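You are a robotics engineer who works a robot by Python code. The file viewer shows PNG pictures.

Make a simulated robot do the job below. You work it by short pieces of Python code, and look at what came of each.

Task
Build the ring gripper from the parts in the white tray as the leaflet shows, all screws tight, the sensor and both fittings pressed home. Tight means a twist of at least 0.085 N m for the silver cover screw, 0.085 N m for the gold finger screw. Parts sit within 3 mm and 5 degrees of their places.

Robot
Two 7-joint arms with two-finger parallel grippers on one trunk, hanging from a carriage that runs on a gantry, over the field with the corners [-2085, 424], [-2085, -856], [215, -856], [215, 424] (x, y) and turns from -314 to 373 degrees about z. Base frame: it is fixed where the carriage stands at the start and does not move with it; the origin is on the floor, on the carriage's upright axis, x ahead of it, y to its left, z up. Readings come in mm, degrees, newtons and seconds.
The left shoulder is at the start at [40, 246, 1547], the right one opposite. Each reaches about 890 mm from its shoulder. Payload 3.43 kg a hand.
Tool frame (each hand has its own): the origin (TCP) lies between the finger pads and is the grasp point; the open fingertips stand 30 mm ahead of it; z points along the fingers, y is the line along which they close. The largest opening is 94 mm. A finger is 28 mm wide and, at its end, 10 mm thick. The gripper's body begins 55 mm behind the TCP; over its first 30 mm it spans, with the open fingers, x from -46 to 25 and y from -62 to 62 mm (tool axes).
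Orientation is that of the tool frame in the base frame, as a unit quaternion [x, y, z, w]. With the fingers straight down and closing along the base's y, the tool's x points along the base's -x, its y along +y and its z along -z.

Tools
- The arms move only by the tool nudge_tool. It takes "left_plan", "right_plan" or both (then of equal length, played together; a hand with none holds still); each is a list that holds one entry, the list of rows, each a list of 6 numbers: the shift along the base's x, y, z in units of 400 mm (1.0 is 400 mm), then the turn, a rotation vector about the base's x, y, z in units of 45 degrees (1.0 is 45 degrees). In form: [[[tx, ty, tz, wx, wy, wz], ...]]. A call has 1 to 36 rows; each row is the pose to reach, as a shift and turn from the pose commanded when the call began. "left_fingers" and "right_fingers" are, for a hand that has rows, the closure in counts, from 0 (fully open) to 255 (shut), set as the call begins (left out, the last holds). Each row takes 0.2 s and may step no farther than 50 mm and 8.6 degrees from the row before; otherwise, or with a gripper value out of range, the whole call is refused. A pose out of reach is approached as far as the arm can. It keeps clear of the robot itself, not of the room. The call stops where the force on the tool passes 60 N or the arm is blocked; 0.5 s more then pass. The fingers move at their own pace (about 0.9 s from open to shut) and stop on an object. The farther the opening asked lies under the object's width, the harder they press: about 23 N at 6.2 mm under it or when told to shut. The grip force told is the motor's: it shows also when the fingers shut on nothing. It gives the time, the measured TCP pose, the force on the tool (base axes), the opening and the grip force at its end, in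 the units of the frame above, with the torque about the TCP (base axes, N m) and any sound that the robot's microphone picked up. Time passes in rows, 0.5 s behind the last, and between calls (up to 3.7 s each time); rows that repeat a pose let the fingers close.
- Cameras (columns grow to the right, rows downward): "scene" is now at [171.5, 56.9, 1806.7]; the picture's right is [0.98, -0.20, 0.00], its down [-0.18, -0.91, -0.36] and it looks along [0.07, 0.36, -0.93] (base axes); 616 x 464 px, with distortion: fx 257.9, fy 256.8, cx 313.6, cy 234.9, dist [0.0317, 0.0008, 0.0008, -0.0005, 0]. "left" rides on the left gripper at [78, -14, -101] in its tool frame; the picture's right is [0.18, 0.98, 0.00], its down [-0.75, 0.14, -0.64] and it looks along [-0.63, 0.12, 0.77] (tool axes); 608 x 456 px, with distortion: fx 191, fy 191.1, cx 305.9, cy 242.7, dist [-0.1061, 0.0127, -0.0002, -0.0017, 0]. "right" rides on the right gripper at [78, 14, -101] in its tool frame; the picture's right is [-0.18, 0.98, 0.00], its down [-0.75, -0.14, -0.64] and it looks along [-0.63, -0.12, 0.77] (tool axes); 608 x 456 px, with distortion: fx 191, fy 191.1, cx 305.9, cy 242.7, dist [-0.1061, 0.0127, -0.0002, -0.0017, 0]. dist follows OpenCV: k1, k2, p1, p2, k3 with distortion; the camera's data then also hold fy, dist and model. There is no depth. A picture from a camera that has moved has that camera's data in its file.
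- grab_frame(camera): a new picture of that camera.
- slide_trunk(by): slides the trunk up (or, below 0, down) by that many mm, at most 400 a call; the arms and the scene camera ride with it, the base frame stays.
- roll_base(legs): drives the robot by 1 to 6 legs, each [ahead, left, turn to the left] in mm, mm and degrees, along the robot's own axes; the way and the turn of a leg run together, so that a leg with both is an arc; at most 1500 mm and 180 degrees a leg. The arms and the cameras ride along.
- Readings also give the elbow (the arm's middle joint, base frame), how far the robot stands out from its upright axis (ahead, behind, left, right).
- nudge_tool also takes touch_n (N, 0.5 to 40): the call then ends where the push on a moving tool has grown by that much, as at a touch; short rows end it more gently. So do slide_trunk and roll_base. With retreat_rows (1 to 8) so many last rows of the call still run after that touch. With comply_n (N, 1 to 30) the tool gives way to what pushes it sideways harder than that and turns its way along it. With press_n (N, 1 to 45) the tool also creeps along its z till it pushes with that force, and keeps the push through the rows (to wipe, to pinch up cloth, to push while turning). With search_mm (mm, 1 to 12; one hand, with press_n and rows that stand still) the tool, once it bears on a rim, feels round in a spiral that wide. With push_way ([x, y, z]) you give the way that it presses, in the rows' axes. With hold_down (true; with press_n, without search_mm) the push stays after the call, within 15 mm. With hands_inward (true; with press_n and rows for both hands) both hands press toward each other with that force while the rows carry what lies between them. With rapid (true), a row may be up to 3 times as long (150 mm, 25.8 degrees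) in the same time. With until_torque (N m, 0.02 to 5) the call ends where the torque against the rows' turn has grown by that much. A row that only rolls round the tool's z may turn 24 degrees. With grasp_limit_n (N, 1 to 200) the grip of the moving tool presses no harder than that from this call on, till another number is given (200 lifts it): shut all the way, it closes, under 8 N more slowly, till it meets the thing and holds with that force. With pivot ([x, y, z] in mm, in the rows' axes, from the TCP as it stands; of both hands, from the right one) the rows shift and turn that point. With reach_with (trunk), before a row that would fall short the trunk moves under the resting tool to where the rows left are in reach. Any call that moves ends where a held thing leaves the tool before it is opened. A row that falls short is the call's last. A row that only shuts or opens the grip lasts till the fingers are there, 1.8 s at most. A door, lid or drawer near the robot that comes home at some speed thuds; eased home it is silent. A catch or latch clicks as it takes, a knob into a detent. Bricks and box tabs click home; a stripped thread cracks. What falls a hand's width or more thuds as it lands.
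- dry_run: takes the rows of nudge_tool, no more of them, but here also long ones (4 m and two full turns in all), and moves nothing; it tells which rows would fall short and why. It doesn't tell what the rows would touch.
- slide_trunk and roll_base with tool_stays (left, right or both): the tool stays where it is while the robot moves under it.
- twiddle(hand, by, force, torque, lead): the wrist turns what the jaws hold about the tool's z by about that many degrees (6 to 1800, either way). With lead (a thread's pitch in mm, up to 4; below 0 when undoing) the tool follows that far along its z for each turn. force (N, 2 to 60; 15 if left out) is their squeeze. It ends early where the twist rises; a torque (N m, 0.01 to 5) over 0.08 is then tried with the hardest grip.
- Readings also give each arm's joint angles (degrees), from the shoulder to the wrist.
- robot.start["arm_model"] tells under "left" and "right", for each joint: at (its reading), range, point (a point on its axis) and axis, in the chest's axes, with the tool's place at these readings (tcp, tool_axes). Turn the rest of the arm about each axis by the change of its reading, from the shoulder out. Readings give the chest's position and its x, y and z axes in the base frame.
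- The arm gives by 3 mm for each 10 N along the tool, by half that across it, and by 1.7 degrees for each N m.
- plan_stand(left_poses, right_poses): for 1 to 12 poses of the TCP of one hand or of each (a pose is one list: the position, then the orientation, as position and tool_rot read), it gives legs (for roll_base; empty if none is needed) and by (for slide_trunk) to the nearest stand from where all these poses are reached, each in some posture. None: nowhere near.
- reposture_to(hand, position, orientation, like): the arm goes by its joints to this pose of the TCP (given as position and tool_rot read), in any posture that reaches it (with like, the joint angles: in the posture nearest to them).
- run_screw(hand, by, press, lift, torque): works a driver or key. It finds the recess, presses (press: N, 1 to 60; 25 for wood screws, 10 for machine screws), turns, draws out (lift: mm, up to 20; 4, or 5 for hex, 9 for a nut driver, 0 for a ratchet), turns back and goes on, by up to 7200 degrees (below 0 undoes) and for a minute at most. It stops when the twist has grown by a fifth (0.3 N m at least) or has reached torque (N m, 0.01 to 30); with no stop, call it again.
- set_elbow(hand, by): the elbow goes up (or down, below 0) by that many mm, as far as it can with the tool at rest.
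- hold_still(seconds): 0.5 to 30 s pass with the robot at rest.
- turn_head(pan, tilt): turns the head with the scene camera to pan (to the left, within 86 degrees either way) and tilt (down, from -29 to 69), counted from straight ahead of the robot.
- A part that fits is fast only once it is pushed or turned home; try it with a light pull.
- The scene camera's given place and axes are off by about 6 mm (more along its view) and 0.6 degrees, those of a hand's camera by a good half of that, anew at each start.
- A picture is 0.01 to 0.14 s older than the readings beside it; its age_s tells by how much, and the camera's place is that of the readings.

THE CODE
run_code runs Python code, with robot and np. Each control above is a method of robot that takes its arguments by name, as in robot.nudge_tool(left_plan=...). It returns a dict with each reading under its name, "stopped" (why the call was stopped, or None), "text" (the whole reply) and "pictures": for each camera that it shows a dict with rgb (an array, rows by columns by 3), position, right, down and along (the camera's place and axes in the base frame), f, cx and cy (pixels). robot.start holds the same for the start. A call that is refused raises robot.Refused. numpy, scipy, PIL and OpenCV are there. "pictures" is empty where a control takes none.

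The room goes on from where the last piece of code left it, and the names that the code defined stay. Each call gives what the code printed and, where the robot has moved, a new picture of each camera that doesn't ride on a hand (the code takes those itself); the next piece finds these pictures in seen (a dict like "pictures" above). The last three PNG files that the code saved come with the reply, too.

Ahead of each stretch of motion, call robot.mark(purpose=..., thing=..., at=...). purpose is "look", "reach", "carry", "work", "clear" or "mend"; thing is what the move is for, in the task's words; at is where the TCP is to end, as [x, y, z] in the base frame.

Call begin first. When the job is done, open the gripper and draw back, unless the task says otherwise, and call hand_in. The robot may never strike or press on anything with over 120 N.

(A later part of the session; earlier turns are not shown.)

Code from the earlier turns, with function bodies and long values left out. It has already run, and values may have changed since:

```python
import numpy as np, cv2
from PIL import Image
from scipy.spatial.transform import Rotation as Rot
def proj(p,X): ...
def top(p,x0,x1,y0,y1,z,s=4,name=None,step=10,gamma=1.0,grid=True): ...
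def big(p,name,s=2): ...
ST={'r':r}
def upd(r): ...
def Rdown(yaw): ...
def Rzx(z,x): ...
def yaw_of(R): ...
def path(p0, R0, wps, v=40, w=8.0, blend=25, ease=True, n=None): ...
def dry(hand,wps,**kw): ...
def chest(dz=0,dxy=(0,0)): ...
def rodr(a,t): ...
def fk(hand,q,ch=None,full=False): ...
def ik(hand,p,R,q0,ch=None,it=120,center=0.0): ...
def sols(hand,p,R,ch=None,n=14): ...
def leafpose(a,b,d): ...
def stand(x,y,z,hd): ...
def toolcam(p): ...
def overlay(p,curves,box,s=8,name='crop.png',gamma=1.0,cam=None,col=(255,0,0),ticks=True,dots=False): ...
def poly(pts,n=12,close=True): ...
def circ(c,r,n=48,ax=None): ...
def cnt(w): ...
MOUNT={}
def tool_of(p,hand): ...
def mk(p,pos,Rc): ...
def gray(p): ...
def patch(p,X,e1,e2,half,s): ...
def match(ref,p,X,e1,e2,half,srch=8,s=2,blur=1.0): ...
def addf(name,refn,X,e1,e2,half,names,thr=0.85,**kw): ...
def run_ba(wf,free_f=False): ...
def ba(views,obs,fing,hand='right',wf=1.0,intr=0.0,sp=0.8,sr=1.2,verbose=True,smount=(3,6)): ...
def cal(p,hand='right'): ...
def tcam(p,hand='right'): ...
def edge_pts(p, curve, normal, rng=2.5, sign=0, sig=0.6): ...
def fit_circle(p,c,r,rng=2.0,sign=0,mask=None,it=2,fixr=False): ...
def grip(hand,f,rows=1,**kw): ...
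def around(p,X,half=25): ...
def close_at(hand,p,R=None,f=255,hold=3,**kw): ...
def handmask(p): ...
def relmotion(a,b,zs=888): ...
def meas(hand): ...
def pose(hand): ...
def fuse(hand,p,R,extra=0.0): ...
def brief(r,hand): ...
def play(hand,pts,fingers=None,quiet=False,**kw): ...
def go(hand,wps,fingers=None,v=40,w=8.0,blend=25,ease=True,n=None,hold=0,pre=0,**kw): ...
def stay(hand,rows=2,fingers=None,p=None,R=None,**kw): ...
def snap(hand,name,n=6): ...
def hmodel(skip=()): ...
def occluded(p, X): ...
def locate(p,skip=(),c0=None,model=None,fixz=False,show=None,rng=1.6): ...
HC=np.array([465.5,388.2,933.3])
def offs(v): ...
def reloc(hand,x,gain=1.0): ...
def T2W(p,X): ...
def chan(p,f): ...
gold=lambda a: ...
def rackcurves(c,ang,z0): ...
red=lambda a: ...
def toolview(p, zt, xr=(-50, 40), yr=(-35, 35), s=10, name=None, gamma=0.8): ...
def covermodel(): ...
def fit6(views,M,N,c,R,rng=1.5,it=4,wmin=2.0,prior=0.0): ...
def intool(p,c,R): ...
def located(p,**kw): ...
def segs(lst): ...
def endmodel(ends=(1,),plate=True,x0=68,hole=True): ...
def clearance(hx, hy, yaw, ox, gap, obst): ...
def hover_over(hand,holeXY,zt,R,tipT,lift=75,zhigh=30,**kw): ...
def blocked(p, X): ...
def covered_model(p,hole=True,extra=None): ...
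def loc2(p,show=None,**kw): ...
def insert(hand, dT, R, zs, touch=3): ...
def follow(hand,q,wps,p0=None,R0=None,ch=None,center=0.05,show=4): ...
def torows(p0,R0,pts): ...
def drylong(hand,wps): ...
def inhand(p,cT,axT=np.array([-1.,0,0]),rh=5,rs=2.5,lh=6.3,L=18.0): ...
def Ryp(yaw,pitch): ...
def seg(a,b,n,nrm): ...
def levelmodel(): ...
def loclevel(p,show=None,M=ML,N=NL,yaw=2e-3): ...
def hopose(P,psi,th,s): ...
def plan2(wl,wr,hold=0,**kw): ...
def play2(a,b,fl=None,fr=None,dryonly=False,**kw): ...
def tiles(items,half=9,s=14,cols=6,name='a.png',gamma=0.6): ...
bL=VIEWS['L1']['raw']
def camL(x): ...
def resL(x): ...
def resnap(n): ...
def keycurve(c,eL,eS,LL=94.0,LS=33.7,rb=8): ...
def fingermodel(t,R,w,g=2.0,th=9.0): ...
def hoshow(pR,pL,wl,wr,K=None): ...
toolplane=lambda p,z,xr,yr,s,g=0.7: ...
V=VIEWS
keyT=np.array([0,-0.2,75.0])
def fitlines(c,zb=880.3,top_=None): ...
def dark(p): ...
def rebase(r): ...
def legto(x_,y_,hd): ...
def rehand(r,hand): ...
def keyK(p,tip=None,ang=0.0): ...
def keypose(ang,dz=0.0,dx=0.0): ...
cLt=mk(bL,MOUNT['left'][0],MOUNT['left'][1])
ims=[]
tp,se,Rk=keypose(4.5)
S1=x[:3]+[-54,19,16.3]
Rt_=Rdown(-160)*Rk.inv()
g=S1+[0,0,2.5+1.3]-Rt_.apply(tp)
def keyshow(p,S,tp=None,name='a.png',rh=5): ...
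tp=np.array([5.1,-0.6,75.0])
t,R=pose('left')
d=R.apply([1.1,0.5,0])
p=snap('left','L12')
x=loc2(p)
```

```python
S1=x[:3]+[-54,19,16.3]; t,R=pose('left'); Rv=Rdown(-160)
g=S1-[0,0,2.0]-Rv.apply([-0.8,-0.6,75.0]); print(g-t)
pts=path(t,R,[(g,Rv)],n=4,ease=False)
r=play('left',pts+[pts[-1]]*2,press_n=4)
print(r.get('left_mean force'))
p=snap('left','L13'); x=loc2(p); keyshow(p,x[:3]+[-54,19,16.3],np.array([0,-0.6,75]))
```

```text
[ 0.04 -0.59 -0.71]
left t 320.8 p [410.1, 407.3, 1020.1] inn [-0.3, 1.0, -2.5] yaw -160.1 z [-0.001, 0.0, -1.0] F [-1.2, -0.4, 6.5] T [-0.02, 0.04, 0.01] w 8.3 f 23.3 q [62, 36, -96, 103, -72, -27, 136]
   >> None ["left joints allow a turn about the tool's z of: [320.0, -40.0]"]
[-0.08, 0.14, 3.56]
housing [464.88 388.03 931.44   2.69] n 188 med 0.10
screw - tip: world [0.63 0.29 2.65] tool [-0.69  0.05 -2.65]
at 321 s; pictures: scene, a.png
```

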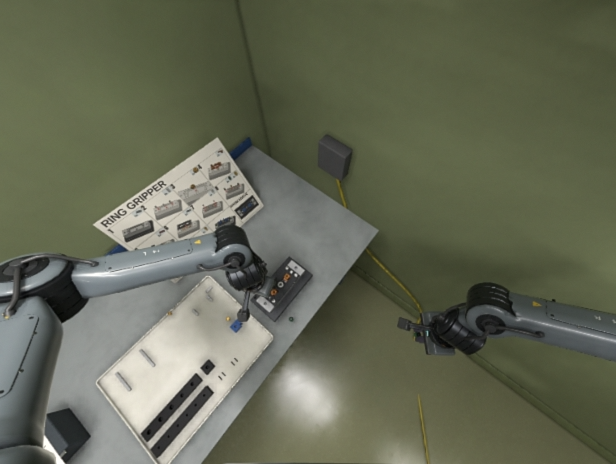

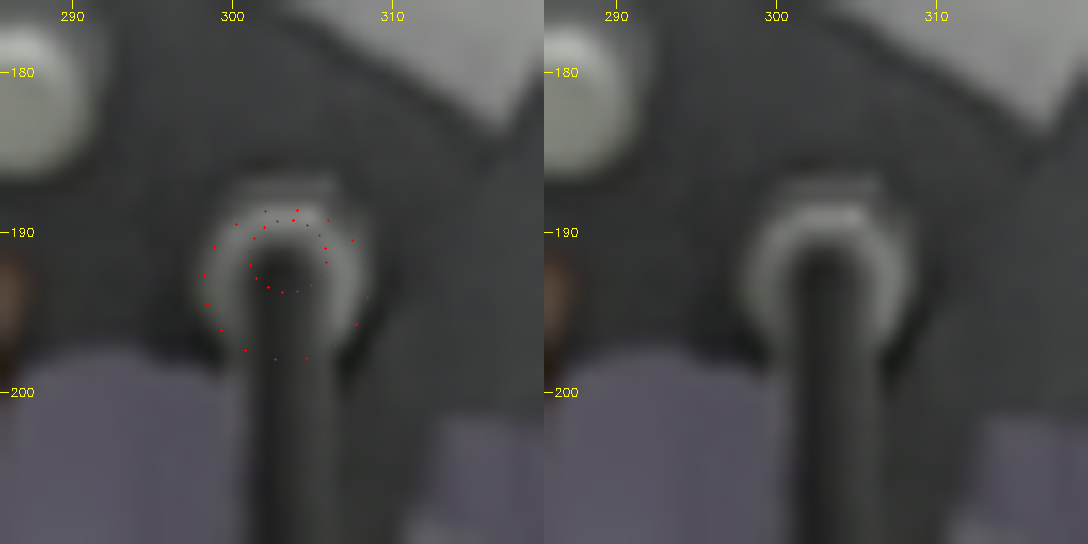

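```python
def roll(hand,deg,step=20,hold=0,**kw):
    t,R=pose(hand); z=R.as_matrix()[:,2]; n=int(np.ceil(abs(deg)/step))
    w=np.ones(n+1); w[0]=0.5; w[-1]=0.5; an=np.cumsum(w)/w.sum()*deg if n>=3 else np.arange(1,n+1)/n*deg
    an=list(an)+[deg]*hold
    rows=[[0.,0.,0.]+[float(v) for v in z*a/45] for a in an]
    r=upd(robot.nudge_tool(**{hand+'_plan':[rows]},**kw)); mp,mR=meas(hand)
    done=deg
    if r['stopped']:
        rv=(mR*R.inv()).as_rotvec()@z; done=np.degrees(rv)%360 if deg>0 else -((-np.degrees(rv))%360)
        if abs(done)>abs(deg)+15: done-=np.sign(deg)*360
    fuse(hand,t,Rot.from_rotvec(z*np.radians(done))*R,np.array([0.05,0.05,30 if 'press_n' in kw else 0.02])); brief(r,hand); print('   turned %.1f'%done,r.get(hand+'_mean force'))
    return r,done
robot.mark(purpose='work',thing='silver cover screw',at=(pose('left')[0]-[0,0,4]).tolist())
r,done=roll('left',300,press_n=4,until_torque=0.12)
p=snap('left','L14'); x=loc2(p,'b.png'); keyshow(p,x[:3]+[-54,19,16.3],np.array([0,-0.6,75]))
```

```text
left t 324.6 p [410.2, 407.6, 1019.5] inn [0.2, 0.7, -0.6] yaw -100.3 z [0.001, -0.001, -1.0] F [0.0, -0.8, 4.6] T [-0.06, 0.02, 0.03] w 8.3 f 23.5 q [89, 24, -134, 106, -47, -13, -150]
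   >> None ["left joints allow a turn about the tool's z of: [20.0, -340.0]"]
   turned 300.0 None
housing [465.75 388.09 931.19   1.05] n 310 med 0.15
screw - tip: world [ 0.89 -0.27  3.02] tool [ 0.11 -0.93 -3.02]
at 325 s; pictures: scene, b.png, a.png
```

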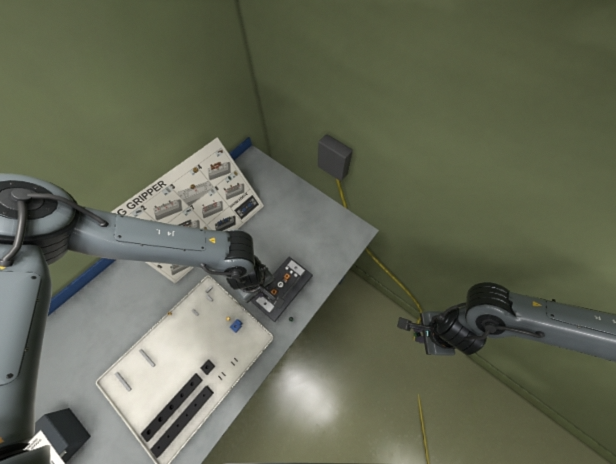

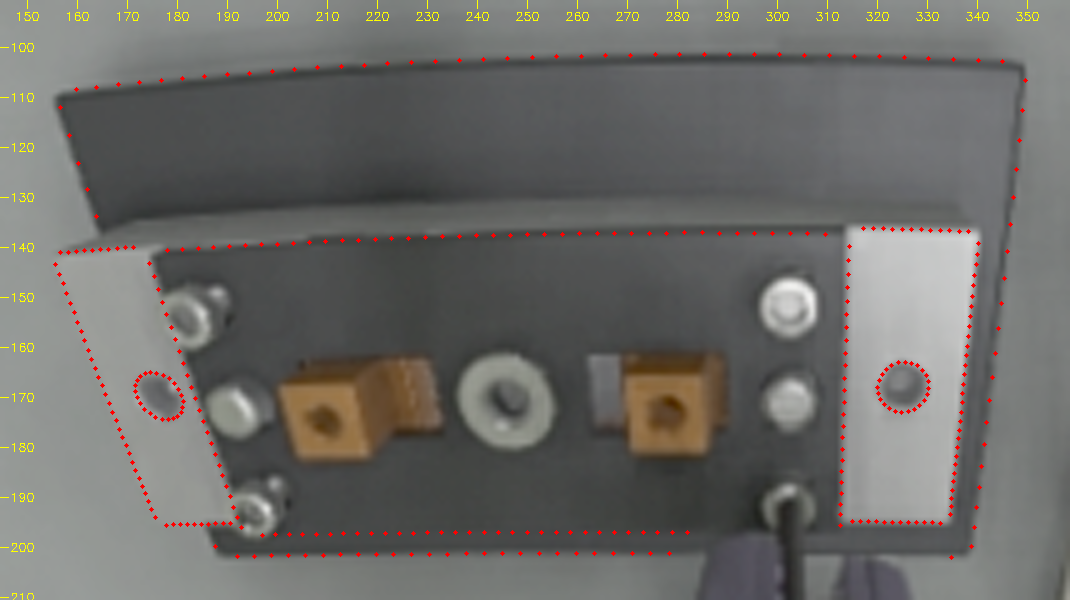

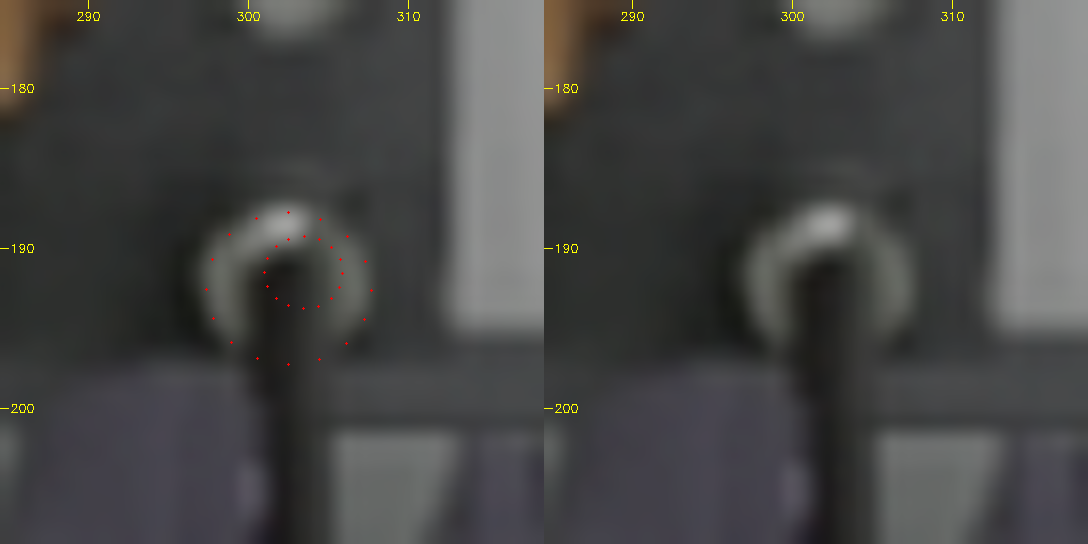

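```python
def sT(p,x,S):
    # where the screw's axis crosses the key's tip plane, in the tool; and the tip's height over the housing
    tip=p['t']+p['R'].apply([0,0,75.]); d=p['R'].inv().apply(x[:3]+[S[0],S[1],tip[2]-x[2]]-p['t']); return d[:2],tip[2]-x[2]
def back(hand,deg,lift,dxy=(0,0),step=23.5,hold=1):
    t,R=pose(hand); z=R.as_matrix()[:,2]; n=int(np.ceil(abs(deg)/step))
    w=np.ones(n+1); w[0]=0.5; w[-1]=0.5; an=list(np.cumsum(w)/w.sum()*deg)+[deg]*hold
    sh=np.array([dxy[0],dxy[1],lift]); rows=[[0.,0.,lift/400,0.,0.,0.],[*(sh/400),0.,0.,0.]]+[[*(sh/400),*(-z*a/45)] for a in an]
    r=upd(robot.nudge_tool(**{hand+'_plan':[[[float(v) for v in q] for q in rows]]}))
    fuse(hand,t+sh,Rot.from_rotvec(-z*np.radians(deg))*R,np.array([0.05,0.05,5])); brief(r,hand); return r
Sx=(-54,19); e,hz=sT(p,x,Sx); print(e,hz)
r=back('left',300,6,(1.15,-0.3))
p=snap('left','L15'); x=loc2(p); e2,hz=sT(p,x,Sx); print(e2,hz); keyshow(p,x[:3]+[-54,19,15.6],np.r_[e,75])
```

```text
[ 0.11 -1.52] 13.277911157094422
left t 328.3 p [411.2, 407.5, 1026.4] inn [-0.4, 0.7, 0.9] yaw -160.0 z [0.003, 0.007, -1.0] F [-0.1, 0.5, -0.1] T [0.02, 0.0, 0.0] w 8.3 f 23.4 q [62, 36, -95, 103, -73, -27, 137]
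   >> None ["left joints allow a turn about the tool's z of: [330.0, -40.0]"]
housing [464.6  388.64 932.6    1.6 ] n 201 med 0.09
[ 0.92 -0.11] 18.764190789590316
screw - tip: world [-1.25  1.05 -3.16] tool [0.83 1.4  3.16]
at 328 s; pictures: scene, a.png
```

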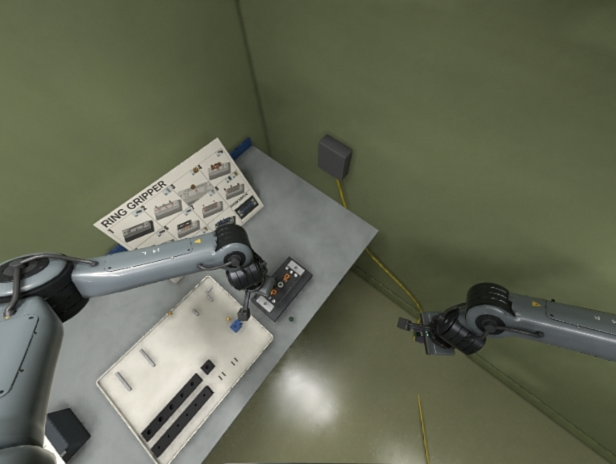

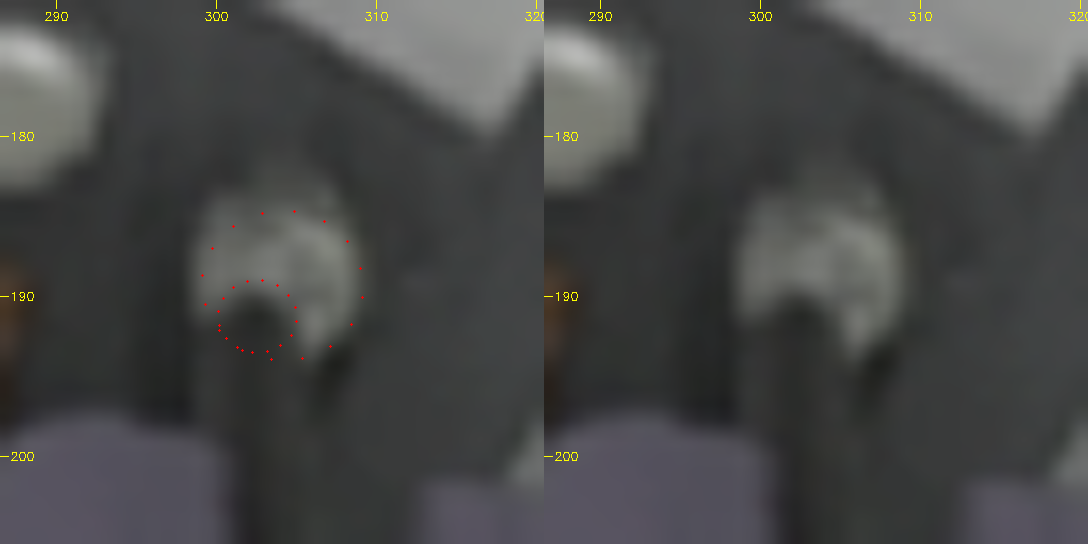

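```python
t,R=pose('left'); tip=t+R.apply([-0.2,-1.6,75]); Rv=Rdown(yaw_of(R)); tgt=x[:3]+[-54,19,0]; tgt[2]=tip[2]-1.5
g=tgt-Rv.apply([-0.2,-1.6,75]); print(g-t)
r=play('left',[(g,Rv)])
p=snap('left','L16',3); x=loc2(p); print(sT(p,x,Sx)); keyshow(p,x[:3]+[-54,19,15.6],np.array([-0.2,-1.6,75]),'b.png')
r,done=roll('left',300,step=23,press_n=4,until_torque=0.12)
p=snap('left','L17'); x=loc2(p); e,hz=sT(p,x,Sx); print(e,hz); keyshow(p,x[:3]+[-54,19,15],np.r_[e,75])
```

```text
[-1.34  1.54 -1.51]
left t 328.8 p [409.7, 408.8, 1025.0] inn [-0.5, -0.9, 0.2] yaw -159.9 z [0.001, -0.003, -1.0] F [0.3, 0.6, -1.3] T [0.0, -0.02, 0.05] w 8.3 f 23.4 q [62, 36, -95, 103, -73, -27, 136]
   >> None ["left joints allow a turn about the tool's z of: [320.0, -40.0]"]
housing [465.05 388.93 933.46   1.98] n 194 med 0.11
(array([-0.95, -1.1 ]), np.float64(16.51477349461061))
screw - tip: world [ 0.53  0.73 -0.92] tool [-0.75  0.5   0.92]
left t 332.3 p [410.1, 409.0, 1020.6] inn [1.1, 0.4, -4.4] yaw -100.1 z [0.0, -0.007, -1.0] F [0.2, 0.0, 3.1] T [-0.03, -0.01, 0.03] w 8.3 f 23.0 q [88, 25, -134, 106, -47, -12, -151]
   >> None ["left joints allow a turn about the tool's z of: [20.0, -340.0]"]
   turned 300.0 None
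housing [465.25 387.82 932.32  -2.67] n 311 med 0.13
[ 1.45 -1.37] 13.262545981194648
screw - tip: world [ 0.   -0.    1.73] tool [ 0.01 -0.   -1.73]
at 332 s; pictures: scene, b.png, a.png
```

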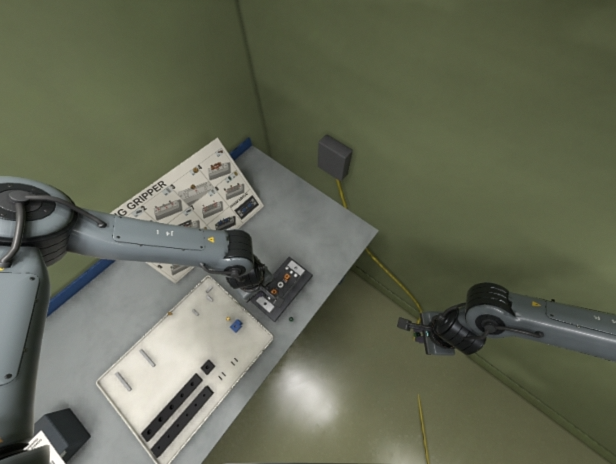

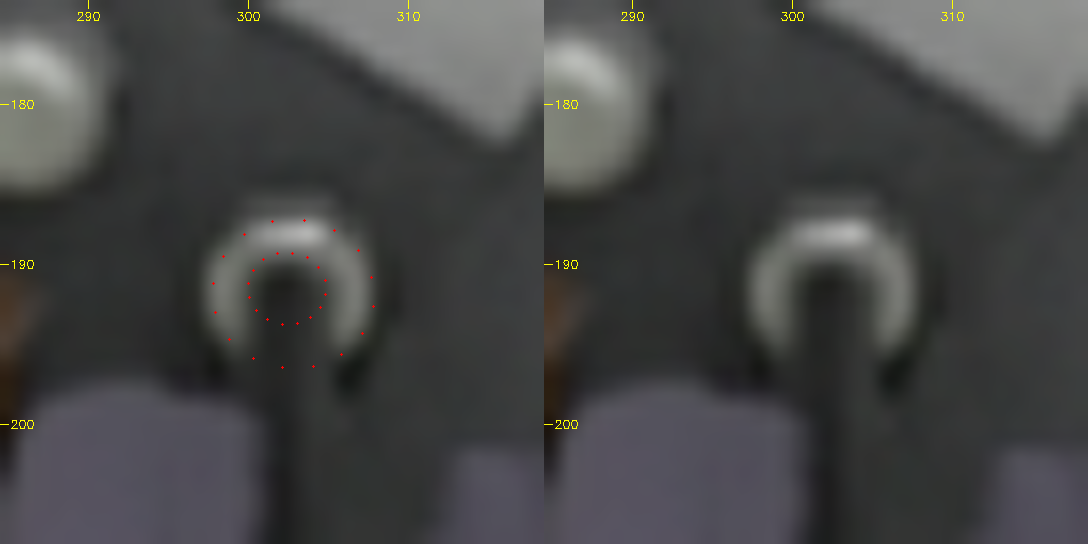

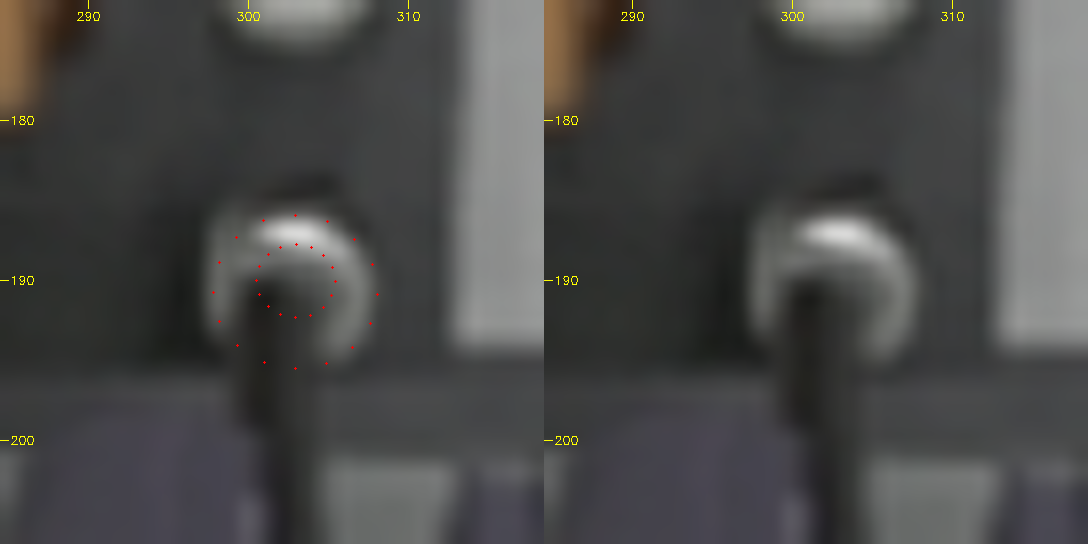

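```python
t,R=pose('left'); z=np.array([0,0,-1.])
for degs in ([-60,-120,-180,-240,-300,-330,-340,-350],[10,15,20,25,30]):
    print(robot.dry_run(left_plan=[[[0.,0.,0.015]+[float(v) for v in z*a/45] for a in degs]])['text'])
p=snap('left','L17b',16)
ims=[overlay(V[n],[keyK(V[n])],(288,178,326,262),12,None,0.5,dots=True) for n in ('L9','L13','L14','L16','L17b')]
Image.fromarray(np.hstack(ims)).save('a.png')
```

```text
left hand would fall short: row 8 (row 8: joint 5, 7 at its end (1 is at the shoulder); short by 3.0 mm and 7.0 degrees; another posture of the arm reaches the last pose; with reach_with the robot looks for a place from which the rows are in reach)
every row is in reach
at 332 s; pictures: scene
```

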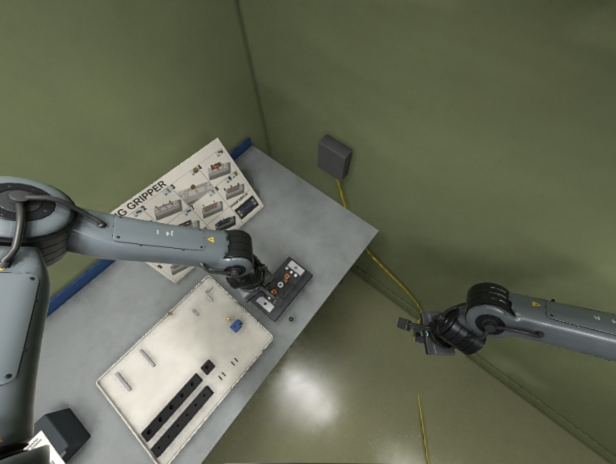

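```python
ims=[overlay(V[n],[keyK(V[n])],(290,178,324,250),11,None,0.5,dots=True) for n in ('L9','L13','L14','L16','L17b')]
Image.fromarray(np.hstack(ims)).save('b.png')
```

```text
at 332 s; pictures: b.png
```

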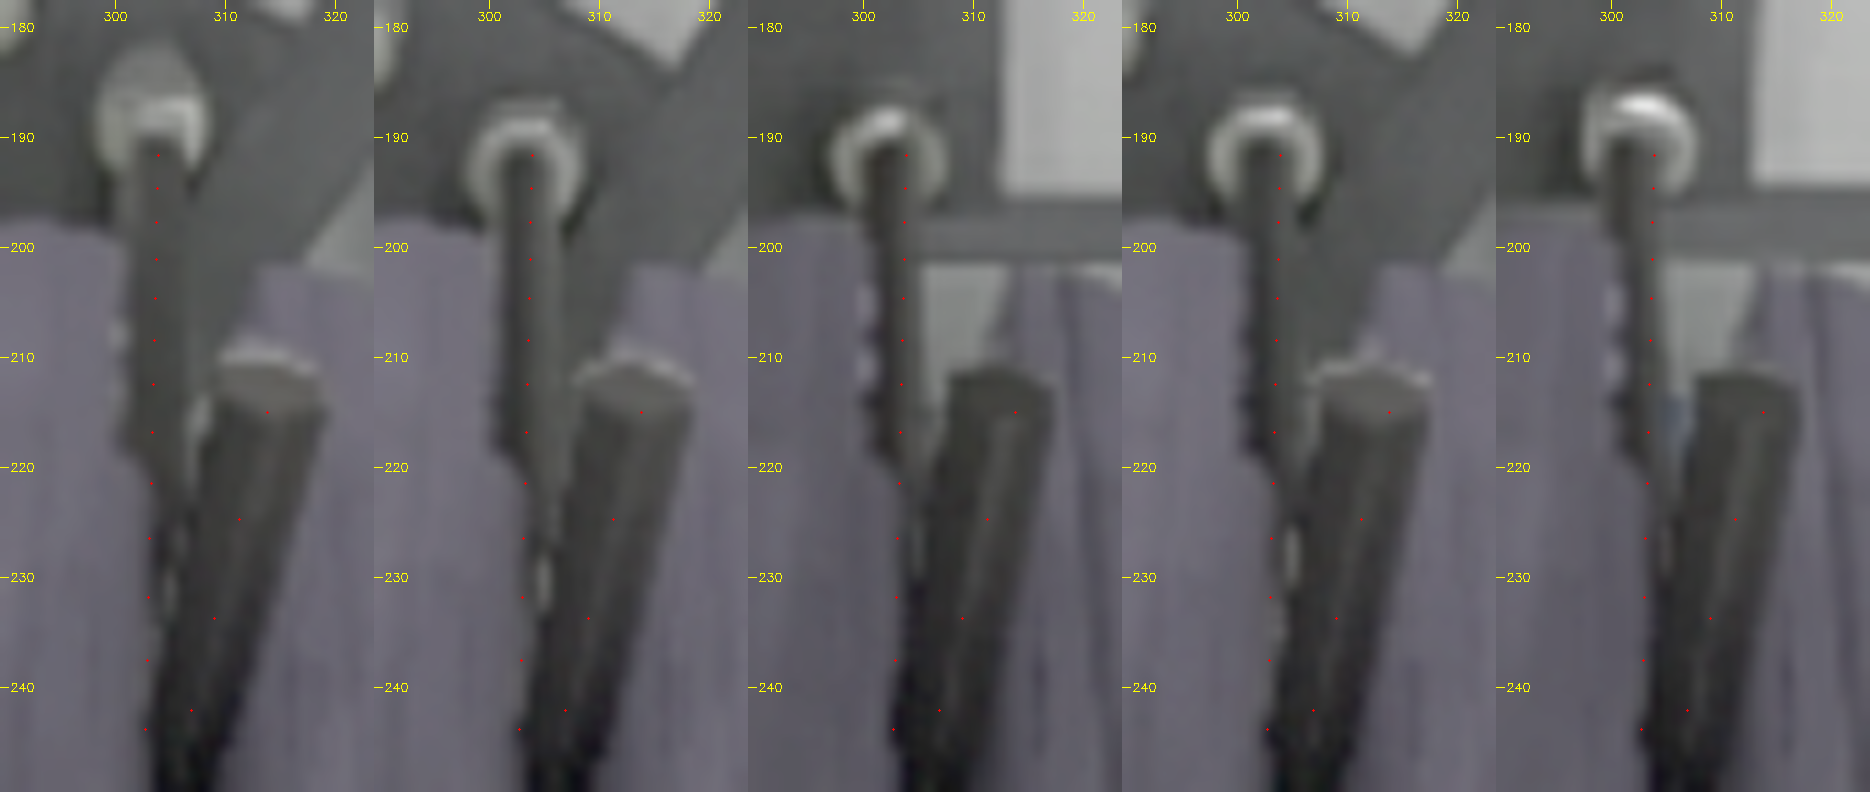

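```python
def back(hand,deg,lift,P=None,step=23.5,hold=1,pre=None):
    # lift, set the hand upright at P (x, y), roll back
    t,R=pose(hand); z=np.array([0,0,-1.]); n=int(np.ceil(abs(deg)/step)); Rv=Rdown(yaw_of(R)); rv0=(Rv*R.inv())
    w=np.ones(n+1); w[0]=0.5; w[-1]=0.5; an=list(np.cumsum(w)/w.sum()*deg)+[deg]*hold
    q=t+[0,0,lift]
    if P is not None: q[:2]=P[:2]
    pts=[(t+[0,0,lift],R),(q,Rv)]+[(q,Rot.from_rotvec(-z*np.radians(a))*Rv) for a in an]
    return play(hand,pts,quiet=True)
def torows(p0,R0,pts):
    out=[];prev=np.zeros(3)
    for p,R in pts:
        rv=(R*R0.inv()).as_rotvec(); n=np.linalg.norm(rv)
        if n>1e-7:
            c=[rv+2*np.pi*k*rv/n for k in (-1,0,1)]; rv=min(c,key=lambda v:np.linalg.norm(v-prev))
        prev=rv; out.append([float(x) for x in np.r_[(p-p0)/400,rv/(np.pi/4)]])
    return out
def tipshow(p,x,S,hz,e,name='a.png'):
    tip=p['t']+p['R'].apply([e[0],e[1],74.3]); Sw=x[:3]+[S[0],S[1],hz]; u,v=proj(p,tip); box=(u-13,v-15,u+13,v+11)
    a=overlay(p,[circ(Sw,5),circ(tip,2.3)],box,18,None,0.7,dots=True); b=overlay(p,[],box,18,None,0.7)
    Image.fromarray(np.hstack([a,b])).save(name)
    ax,h_=sT(p,x,S); print('axis in tool',ax.round(2),'tip',np.round(e,2),'tip height %.2f'%(h_+0.7))
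etip=np.array([0.2,-2.3]); x=loc2(V['L17b']); Rs=Rdown(-125)
P=x[:3]+[-54,19,0]-Rs.apply([*etip,0])
r=back('left',335,7,P); brief(r,'left')
p=snap('left','L18',10); x=loc2(p); tipshow(p,x,Sx,15.3,etip)
```

```text
housing [465.26 387.81 932.34  -2.69] n 316 med 0.13
left t 336.4 p [409.6, 408.5, 1027.6] inn [0.3, 0.6, 0.1] yaw -125.0 z [0.0, 0.001, -1.0] F [0.0, 0.1, -0.2] T [0.0, 0.01, -0.03] w 8.3 f 23.4 q [58, 36, -90, 103, -76, -29, 170]
   >> None ["left joints allow a turn about the tool's z of: [360.0, 0.0]"]
housing [464.5  387.92 933.28  -1.32] n 269 med 0.18
axis in tool [ 0.81 -1.67] tip [ 0.2 -2.3] tip height 20.04
at 336 s; pictures: scene, a.png
```

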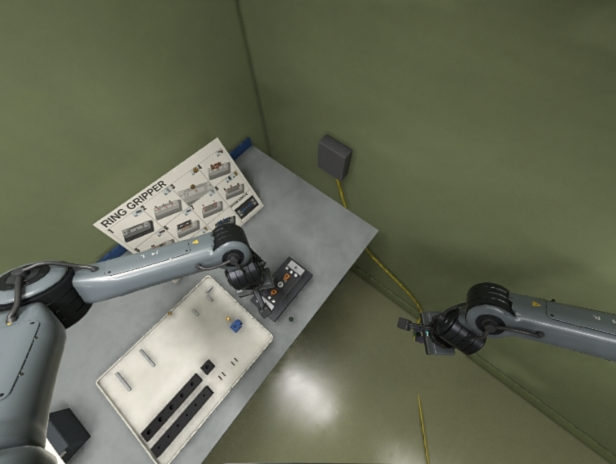

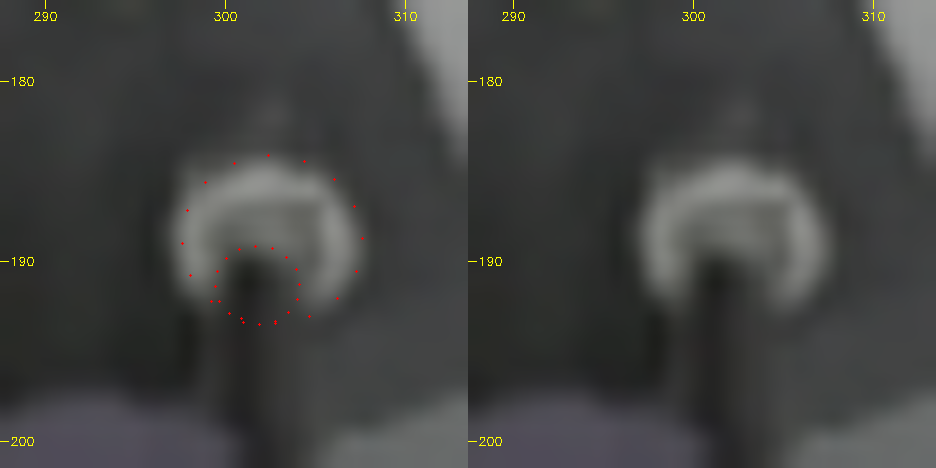

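```python
t,R=pose('left'); g=t+R.apply([0.85,0.55,0])
r=play('left',[(g,Rs)]*5,press_n=4); print(r.get('left_mean force'))
p=snap('left','L19',10); x=loc2(p); tipshow(p,x,Sx,15.3,(-0.3,-2.4))
```

```text
left t 337.7 p [408.7, 408.0, 1019.8] inn [0.4, -0.5, -7.9] yaw -125.0 z [-0.0, 0.001, -1.0] F [-0.5, -0.8, 3.8] T [-0.06, 0.05, -0.01] w 8.3 f 23.0 q [58, 36, -91, 103, -75, -30, 170]
   >> None ["left joints allow a turn about the tool's z of: [360.0, 0.0]"]
[-0.01, 0.1, 0.62]
housing [465.26 388.7  930.91   1.63] n 257 med 0.16
axis in tool [-1.2  -2.26] tip [-0.3 -2.4] tip height 14.59
at 338 s; pictures: scene, a.png
```

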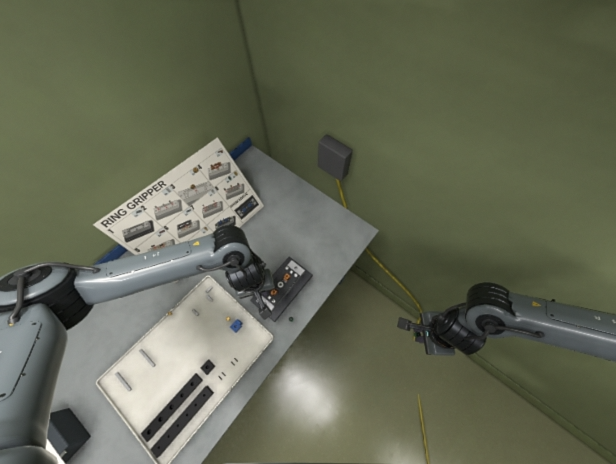

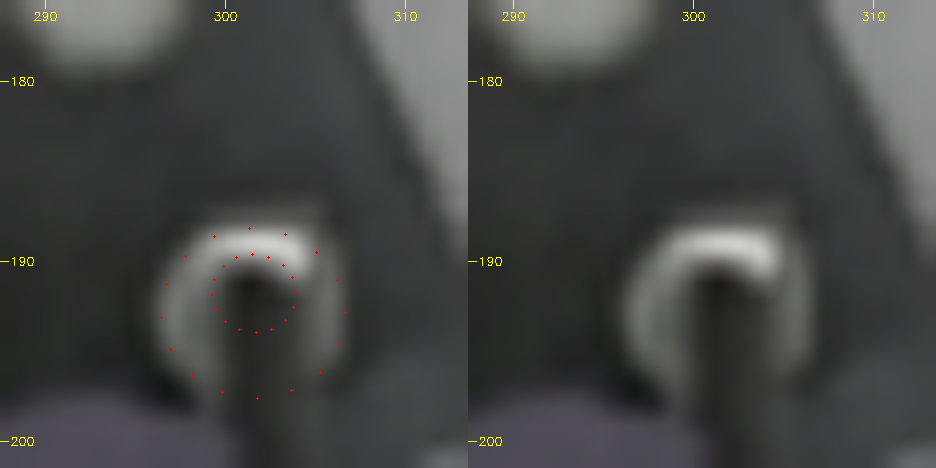

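```python
def stroke(hand,deg,step,shift=(0,0),pre=0,shift0=(0,0),hold=0,drop=0,**kw):
    t,R=pose(hand); Rv=Rdown(yaw_of(R)); z=np.array([0,0,-1.]); n=int(np.ceil(abs(deg)/step))
    w=np.ones(n+1); w[0]=0.5; w[-1]=0.5; an=list(np.cumsum(w)/w.sum()*deg)+[deg]*hold
    q0=t+Rv.apply([*shift0,drop]); q=q0+Rv.apply([*shift,0])
    pts=[(q0,Rv)]*pre+([(q,Rv)] if np.any(shift) else [])+[(q,Rot.from_rotvec(z*np.radians(a))*Rv) for a in an]
    r=upd(robot.nudge_tool(**{hand+'_plan':[torows(t,R,pts)]},**kw)); mp,mR=meas(hand); done=deg
    if r['stopped']:
        done=(yaw_of(R)-yaw_of(mR))%360
        if done>deg+8: done-=360
    fuse(hand,q,Rot.from_rotvec(z*np.radians(done))*Rv,np.array([0.05,0.05,30 if 'press_n' in kw else 0.02])); brief(r,hand); print('   turned %.1f'%done,r.get(hand+'_mean force'))
    return r,done
r,d=stroke('left',70,8,shift=(-1.0,-1.4),press_n=5,until_torque=0.12)
p=snap('left','L20',10); x=loc2(p); tipshow(p,x,Sx,15.3,(-0.3,-1))
```

```text
left t 340.3 p [410.6, 407.9, 1018.9] inn [0.5, -0.1, -0.9] yaw 165.0 z [0.002, -0.002, -1.0] F [-1.2, 0.9, 6.3] T [0.01, 0.07, 0.02] w 8.3 f 22.6 q [63, 36, -98, 103, -71, -26, 101]
   >> None ["left joints allow a turn about the tool's z of: [290.0, -70.0]"]
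   turned 70.0 None
housing [464.97 388.32 931.08  -0.95] n 141 med 0.13
axis in tool [-0.33 -0.39] tip [-0.3 -1. ] tip height 13.50
at 340 s; pictures: scene, a.png
```

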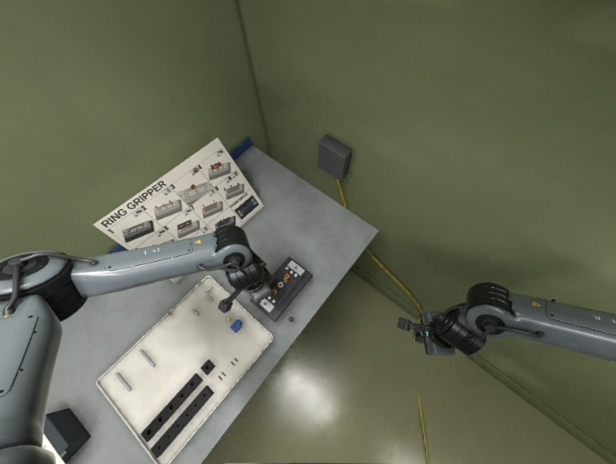

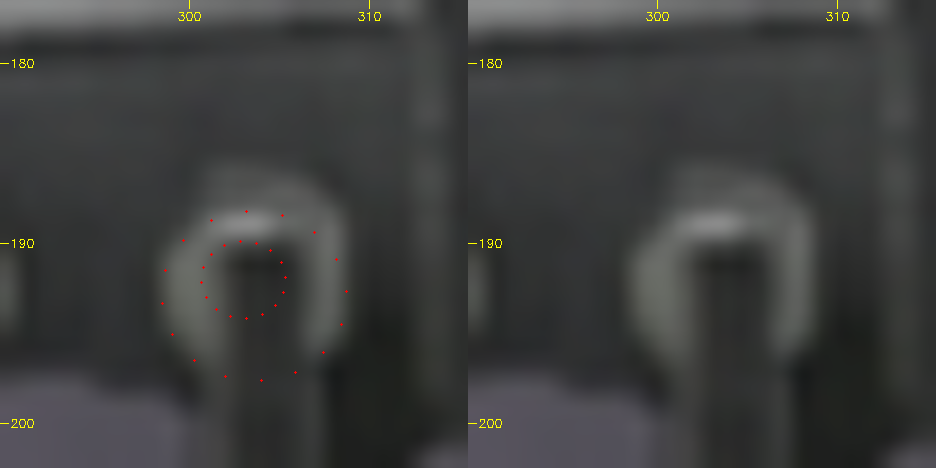

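```python
r,d=stroke('left',290,23,press_n=5,until_torque=0.12)
p=snap('left','L21',10); x=loc2(p); tipshow(p,x,Sx,14.5,(-0.3,-1))
ims=[overlay(V[n],[keyK(V[n])],(290,178,324,225),13,None,0.5,dots=True) for n in ('L17b','L19','L20','L21')]
Image.fromarray(np.hstack(ims)).save('b.png')
```

```text
left t 343.8 p [410.3, 408.0, 1017.3] inn [-0.7, 0.2, -1.6] yaw -125.2 z [0.002, -0.003, -1.0] F [0.3, -0.7, 6.4] T [-0.06, 0.04, 0.02] w 8.3 f 23.0 q [91, 22, -138, 106, -43, -11, -174]
   >> None ["left joints allow a turn about the tool's z of: [0.0, -360.0]"]
   turned 290.0 None
housing [465.58 388.73 930.97   2.17] n 259 med 0.15
axis in tool [-0.56 -0.94] tip [-0.3 -1. ] tip height 12.01
at 344 s; pictures: scene, a.png, b.png
```

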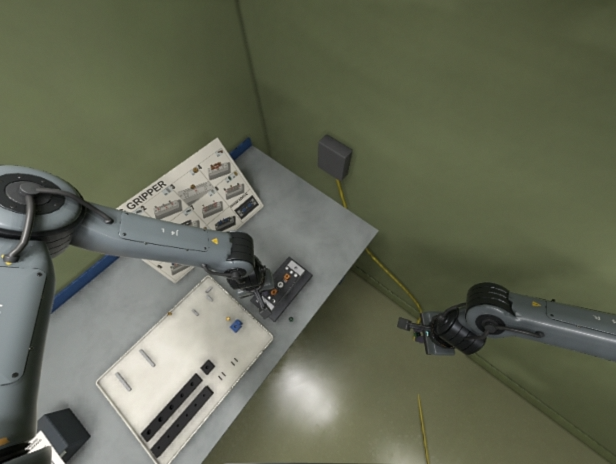

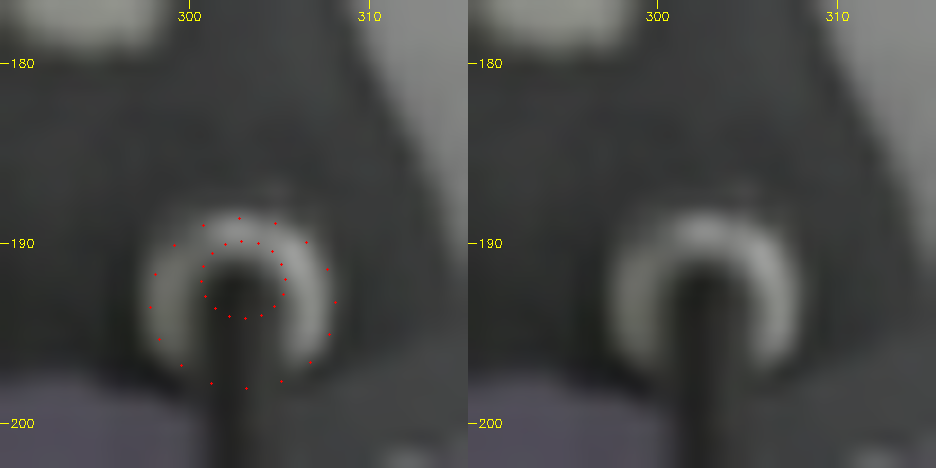

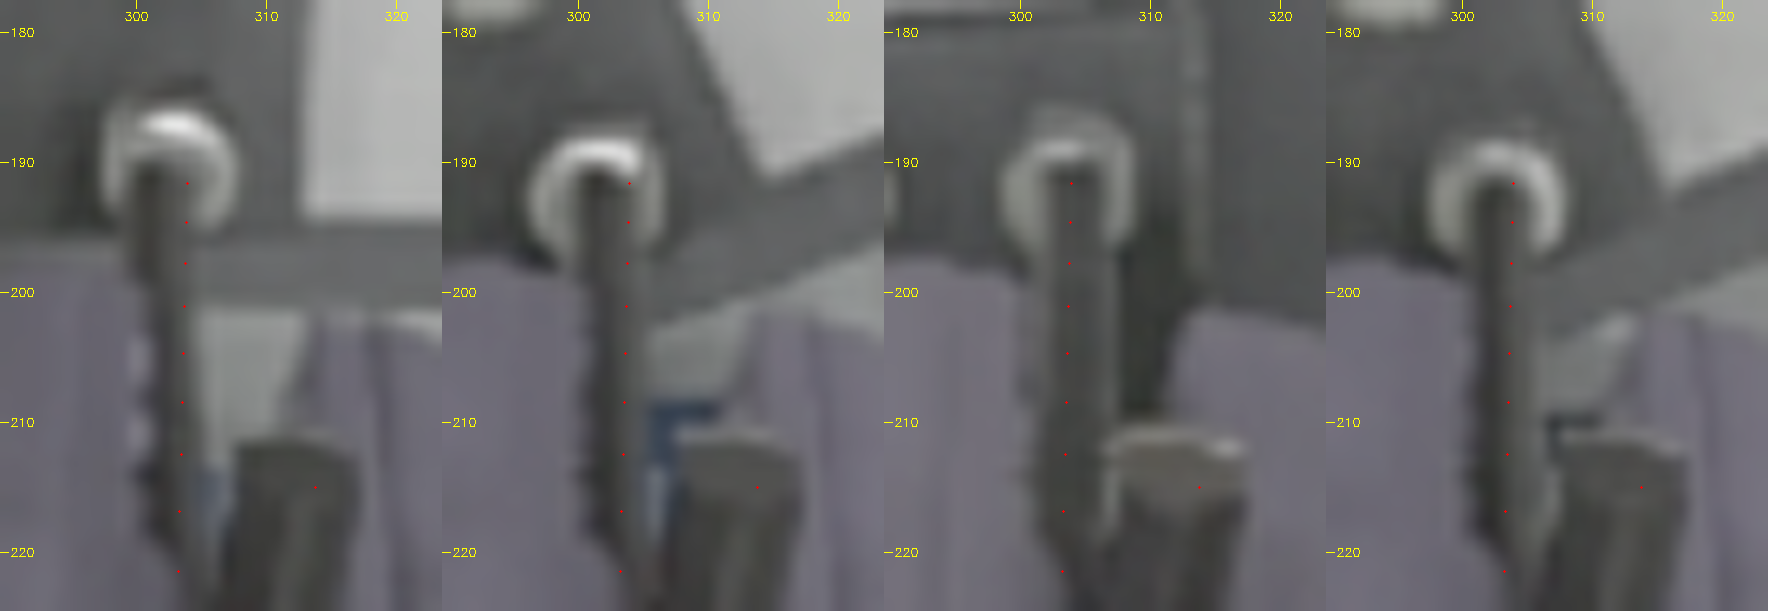

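```python
import io,contextlib
def quiet(f,*a,**k):
    with contextlib.redirect_stdout(io.StringIO()): return f(*a,**k)
def look(S,name='LK',n=6,loc=None):
    p=snap('left',name,n); x=quiet(loc or loc2,p); ax,h_=sT(p,x,S); return p,x,ax,h_+0.7
def cycle(S,e,step=23,deg=360,lift=5.8,press=5,tq=0.12,ret=360,loc=None):
    r=back('left',ret,lift)
    if r['stopped']: print('STOP',r['stopped']); return None
    p,x,a,h_=look(S,'LKh',loc=loc); corr=a-e; print('hover: axis',a.round(2),'tip height %.2f'%h_,'corr',corr.round(2))
    if np.linalg.norm(corr)>3: print('too far'); return None
    cen=e-[0,-0.8]
    r,d=quiet(stroke,'left',deg,step,shift0=corr,pre=3,shift=cen if np.linalg.norm(cen)>0.7 else (0,0),press_n=press,until_torque=tq)
    p,x,a,h_=look(S,'LKe',loc=loc); print('t',r['t'],'turned %.0f'%d,'stop',r['stopped'],'F',r['left_wrist_force'],'T',r['left_torque'],'w',r['left_grip_width'],'| axis',a.round(2),'tip height %.2f'%h_,[l for l in r['text'].split('\n') if 'sound' in l or 'heard' in l])
    return p,x,a,h_,r,d
o=cycle(Sx,np.array([-0.56,-0.94]))
if o: tipshow(o[0],o[1],Sx,13.5,o[2])
```

```text
hover: axis [ 0.04 -0.85] tip height 16.49 corr [0.6  0.09]
t 353.1 turned 360 stop None F [-1.1, -0.8, 7.1] T [-0.05, 0.03, 0.0] w 8.3 | axis [-0.26 -0.46] tip height 10.85 []
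axis in tool [-0.26 -0.46] tip [-0.26 -0.46] tip height 10.85
at 353 s; pictures: scene, a.png
```

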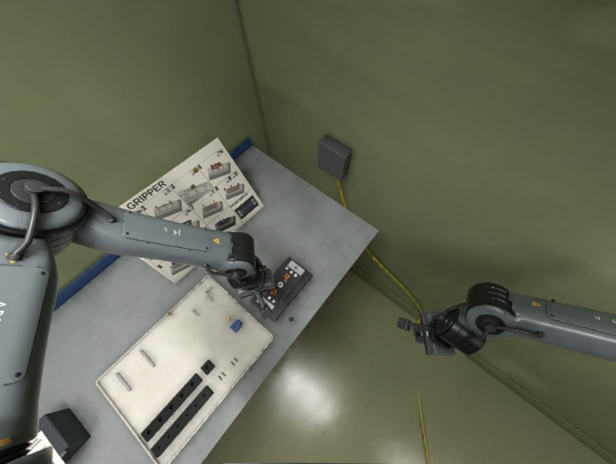

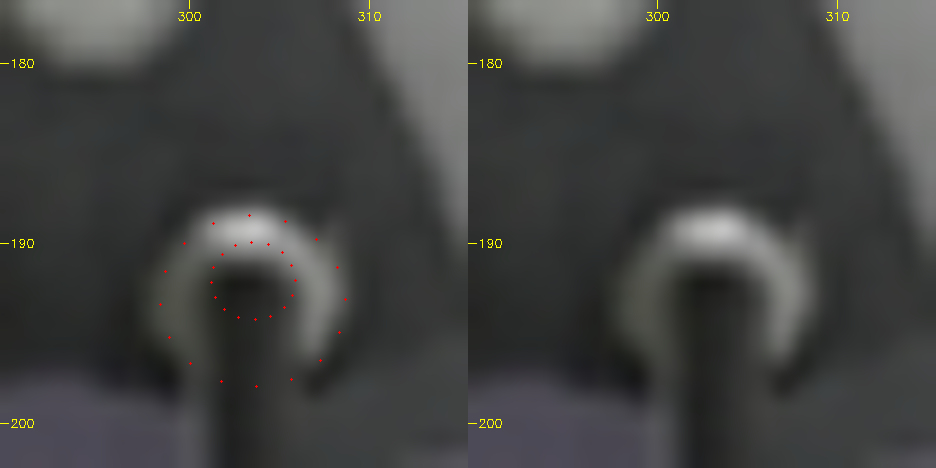

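```python
o=cycle(Sx,o[2],step=12)
if o: tipshow(o[0],o[1],Sx,12.5,o[2])
```

```text
hover: axis [-0.11 -0.45] tip height 14.91 corr [0.15 0.01]
t 364.6 turned 360 stop None F [-0.6, -0.7, 3.1] T [-0.03, 0.0, 0.02] w 8.3 | axis [-0.32 -0.84] tip height 9.36 []
axis in tool [-0.32 -0.84] tip [-0.32 -0.84] tip height 9.36
at 365 s; pictures: scene, a.png
```

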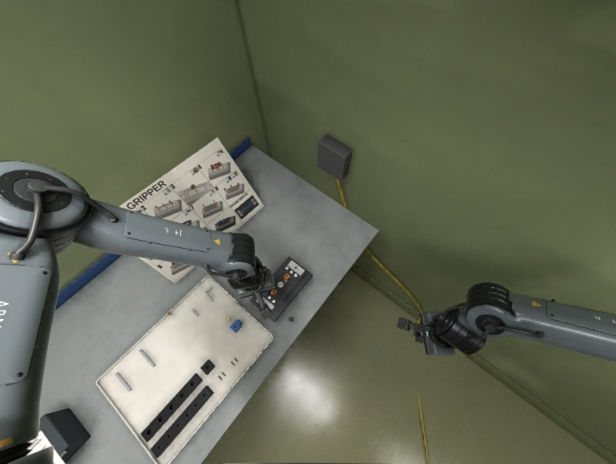

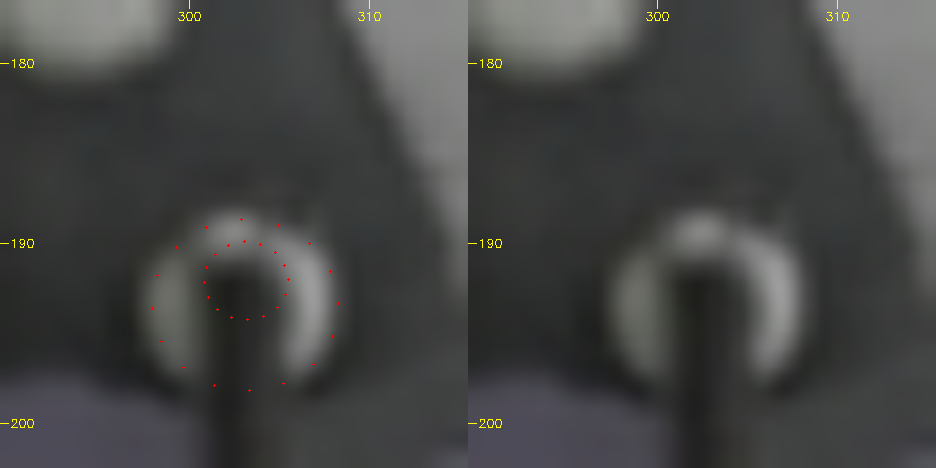

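```python
o=cycle(Sx,o[2],step=12)
if o: tipshow(o[0],o[1],Sx,12,o[2]); print(o[4]['text'].split('head pan')[1])
```

```text
hover: axis [-0.44 -0.53] tip height 13.51 corr [-0.12  0.31]
t 372.4 turned 113 stop stopped in row 15 (left hand): the torque grew by the amount asked; the commanded pose is now the measured one F [0.4, 0.0, -0.1] T [0.03, 0.02, -0.02] w 8.3 | axis [-0.44  0.77] tip height 5.82 []
axis in tool [-0.44  0.77] tip [-0.44  0.77] tip height 5.82
, tilt: [0.1, 66.0]
stopped in row 15 (left hand): the torque grew by the amount asked; the commanded pose is now the measured one
at 372 s; pictures: scene, a.png
```

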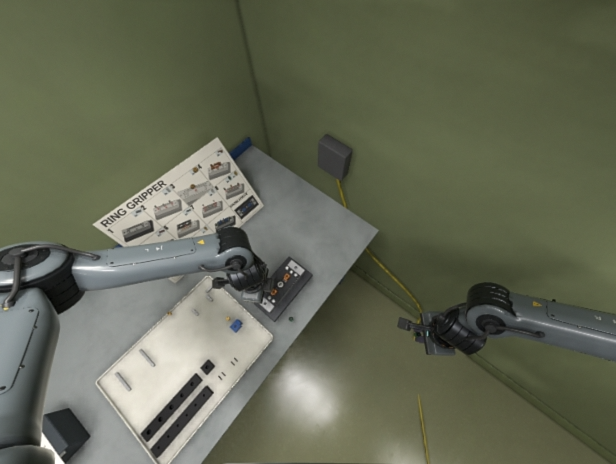

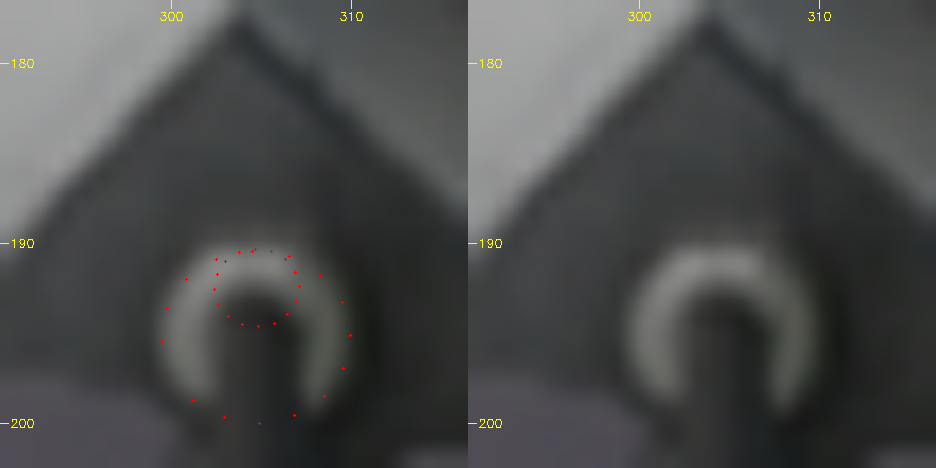

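```python
V['L22']=V['LKe']
ims=[overlay(V[n],[keyK(V[n])],(288,178,326,270),10,None,0.5,dots=True) for n in ('L9','L21','LKh','L22')]
Image.fromarray(np.hstack(ims)).save('b.png')
x=loc2(V['L22'],'a.png'); print(pose('left')[0],ST['r']['left_position'])
```

```text
housing [464.89 388.87 933.96   0.31] n 168 med 0.12
[ 410.02  407.76 1014.08] [409.7, 408.0, 1013.9]
at 372 s; pictures: b.png, a.png
```

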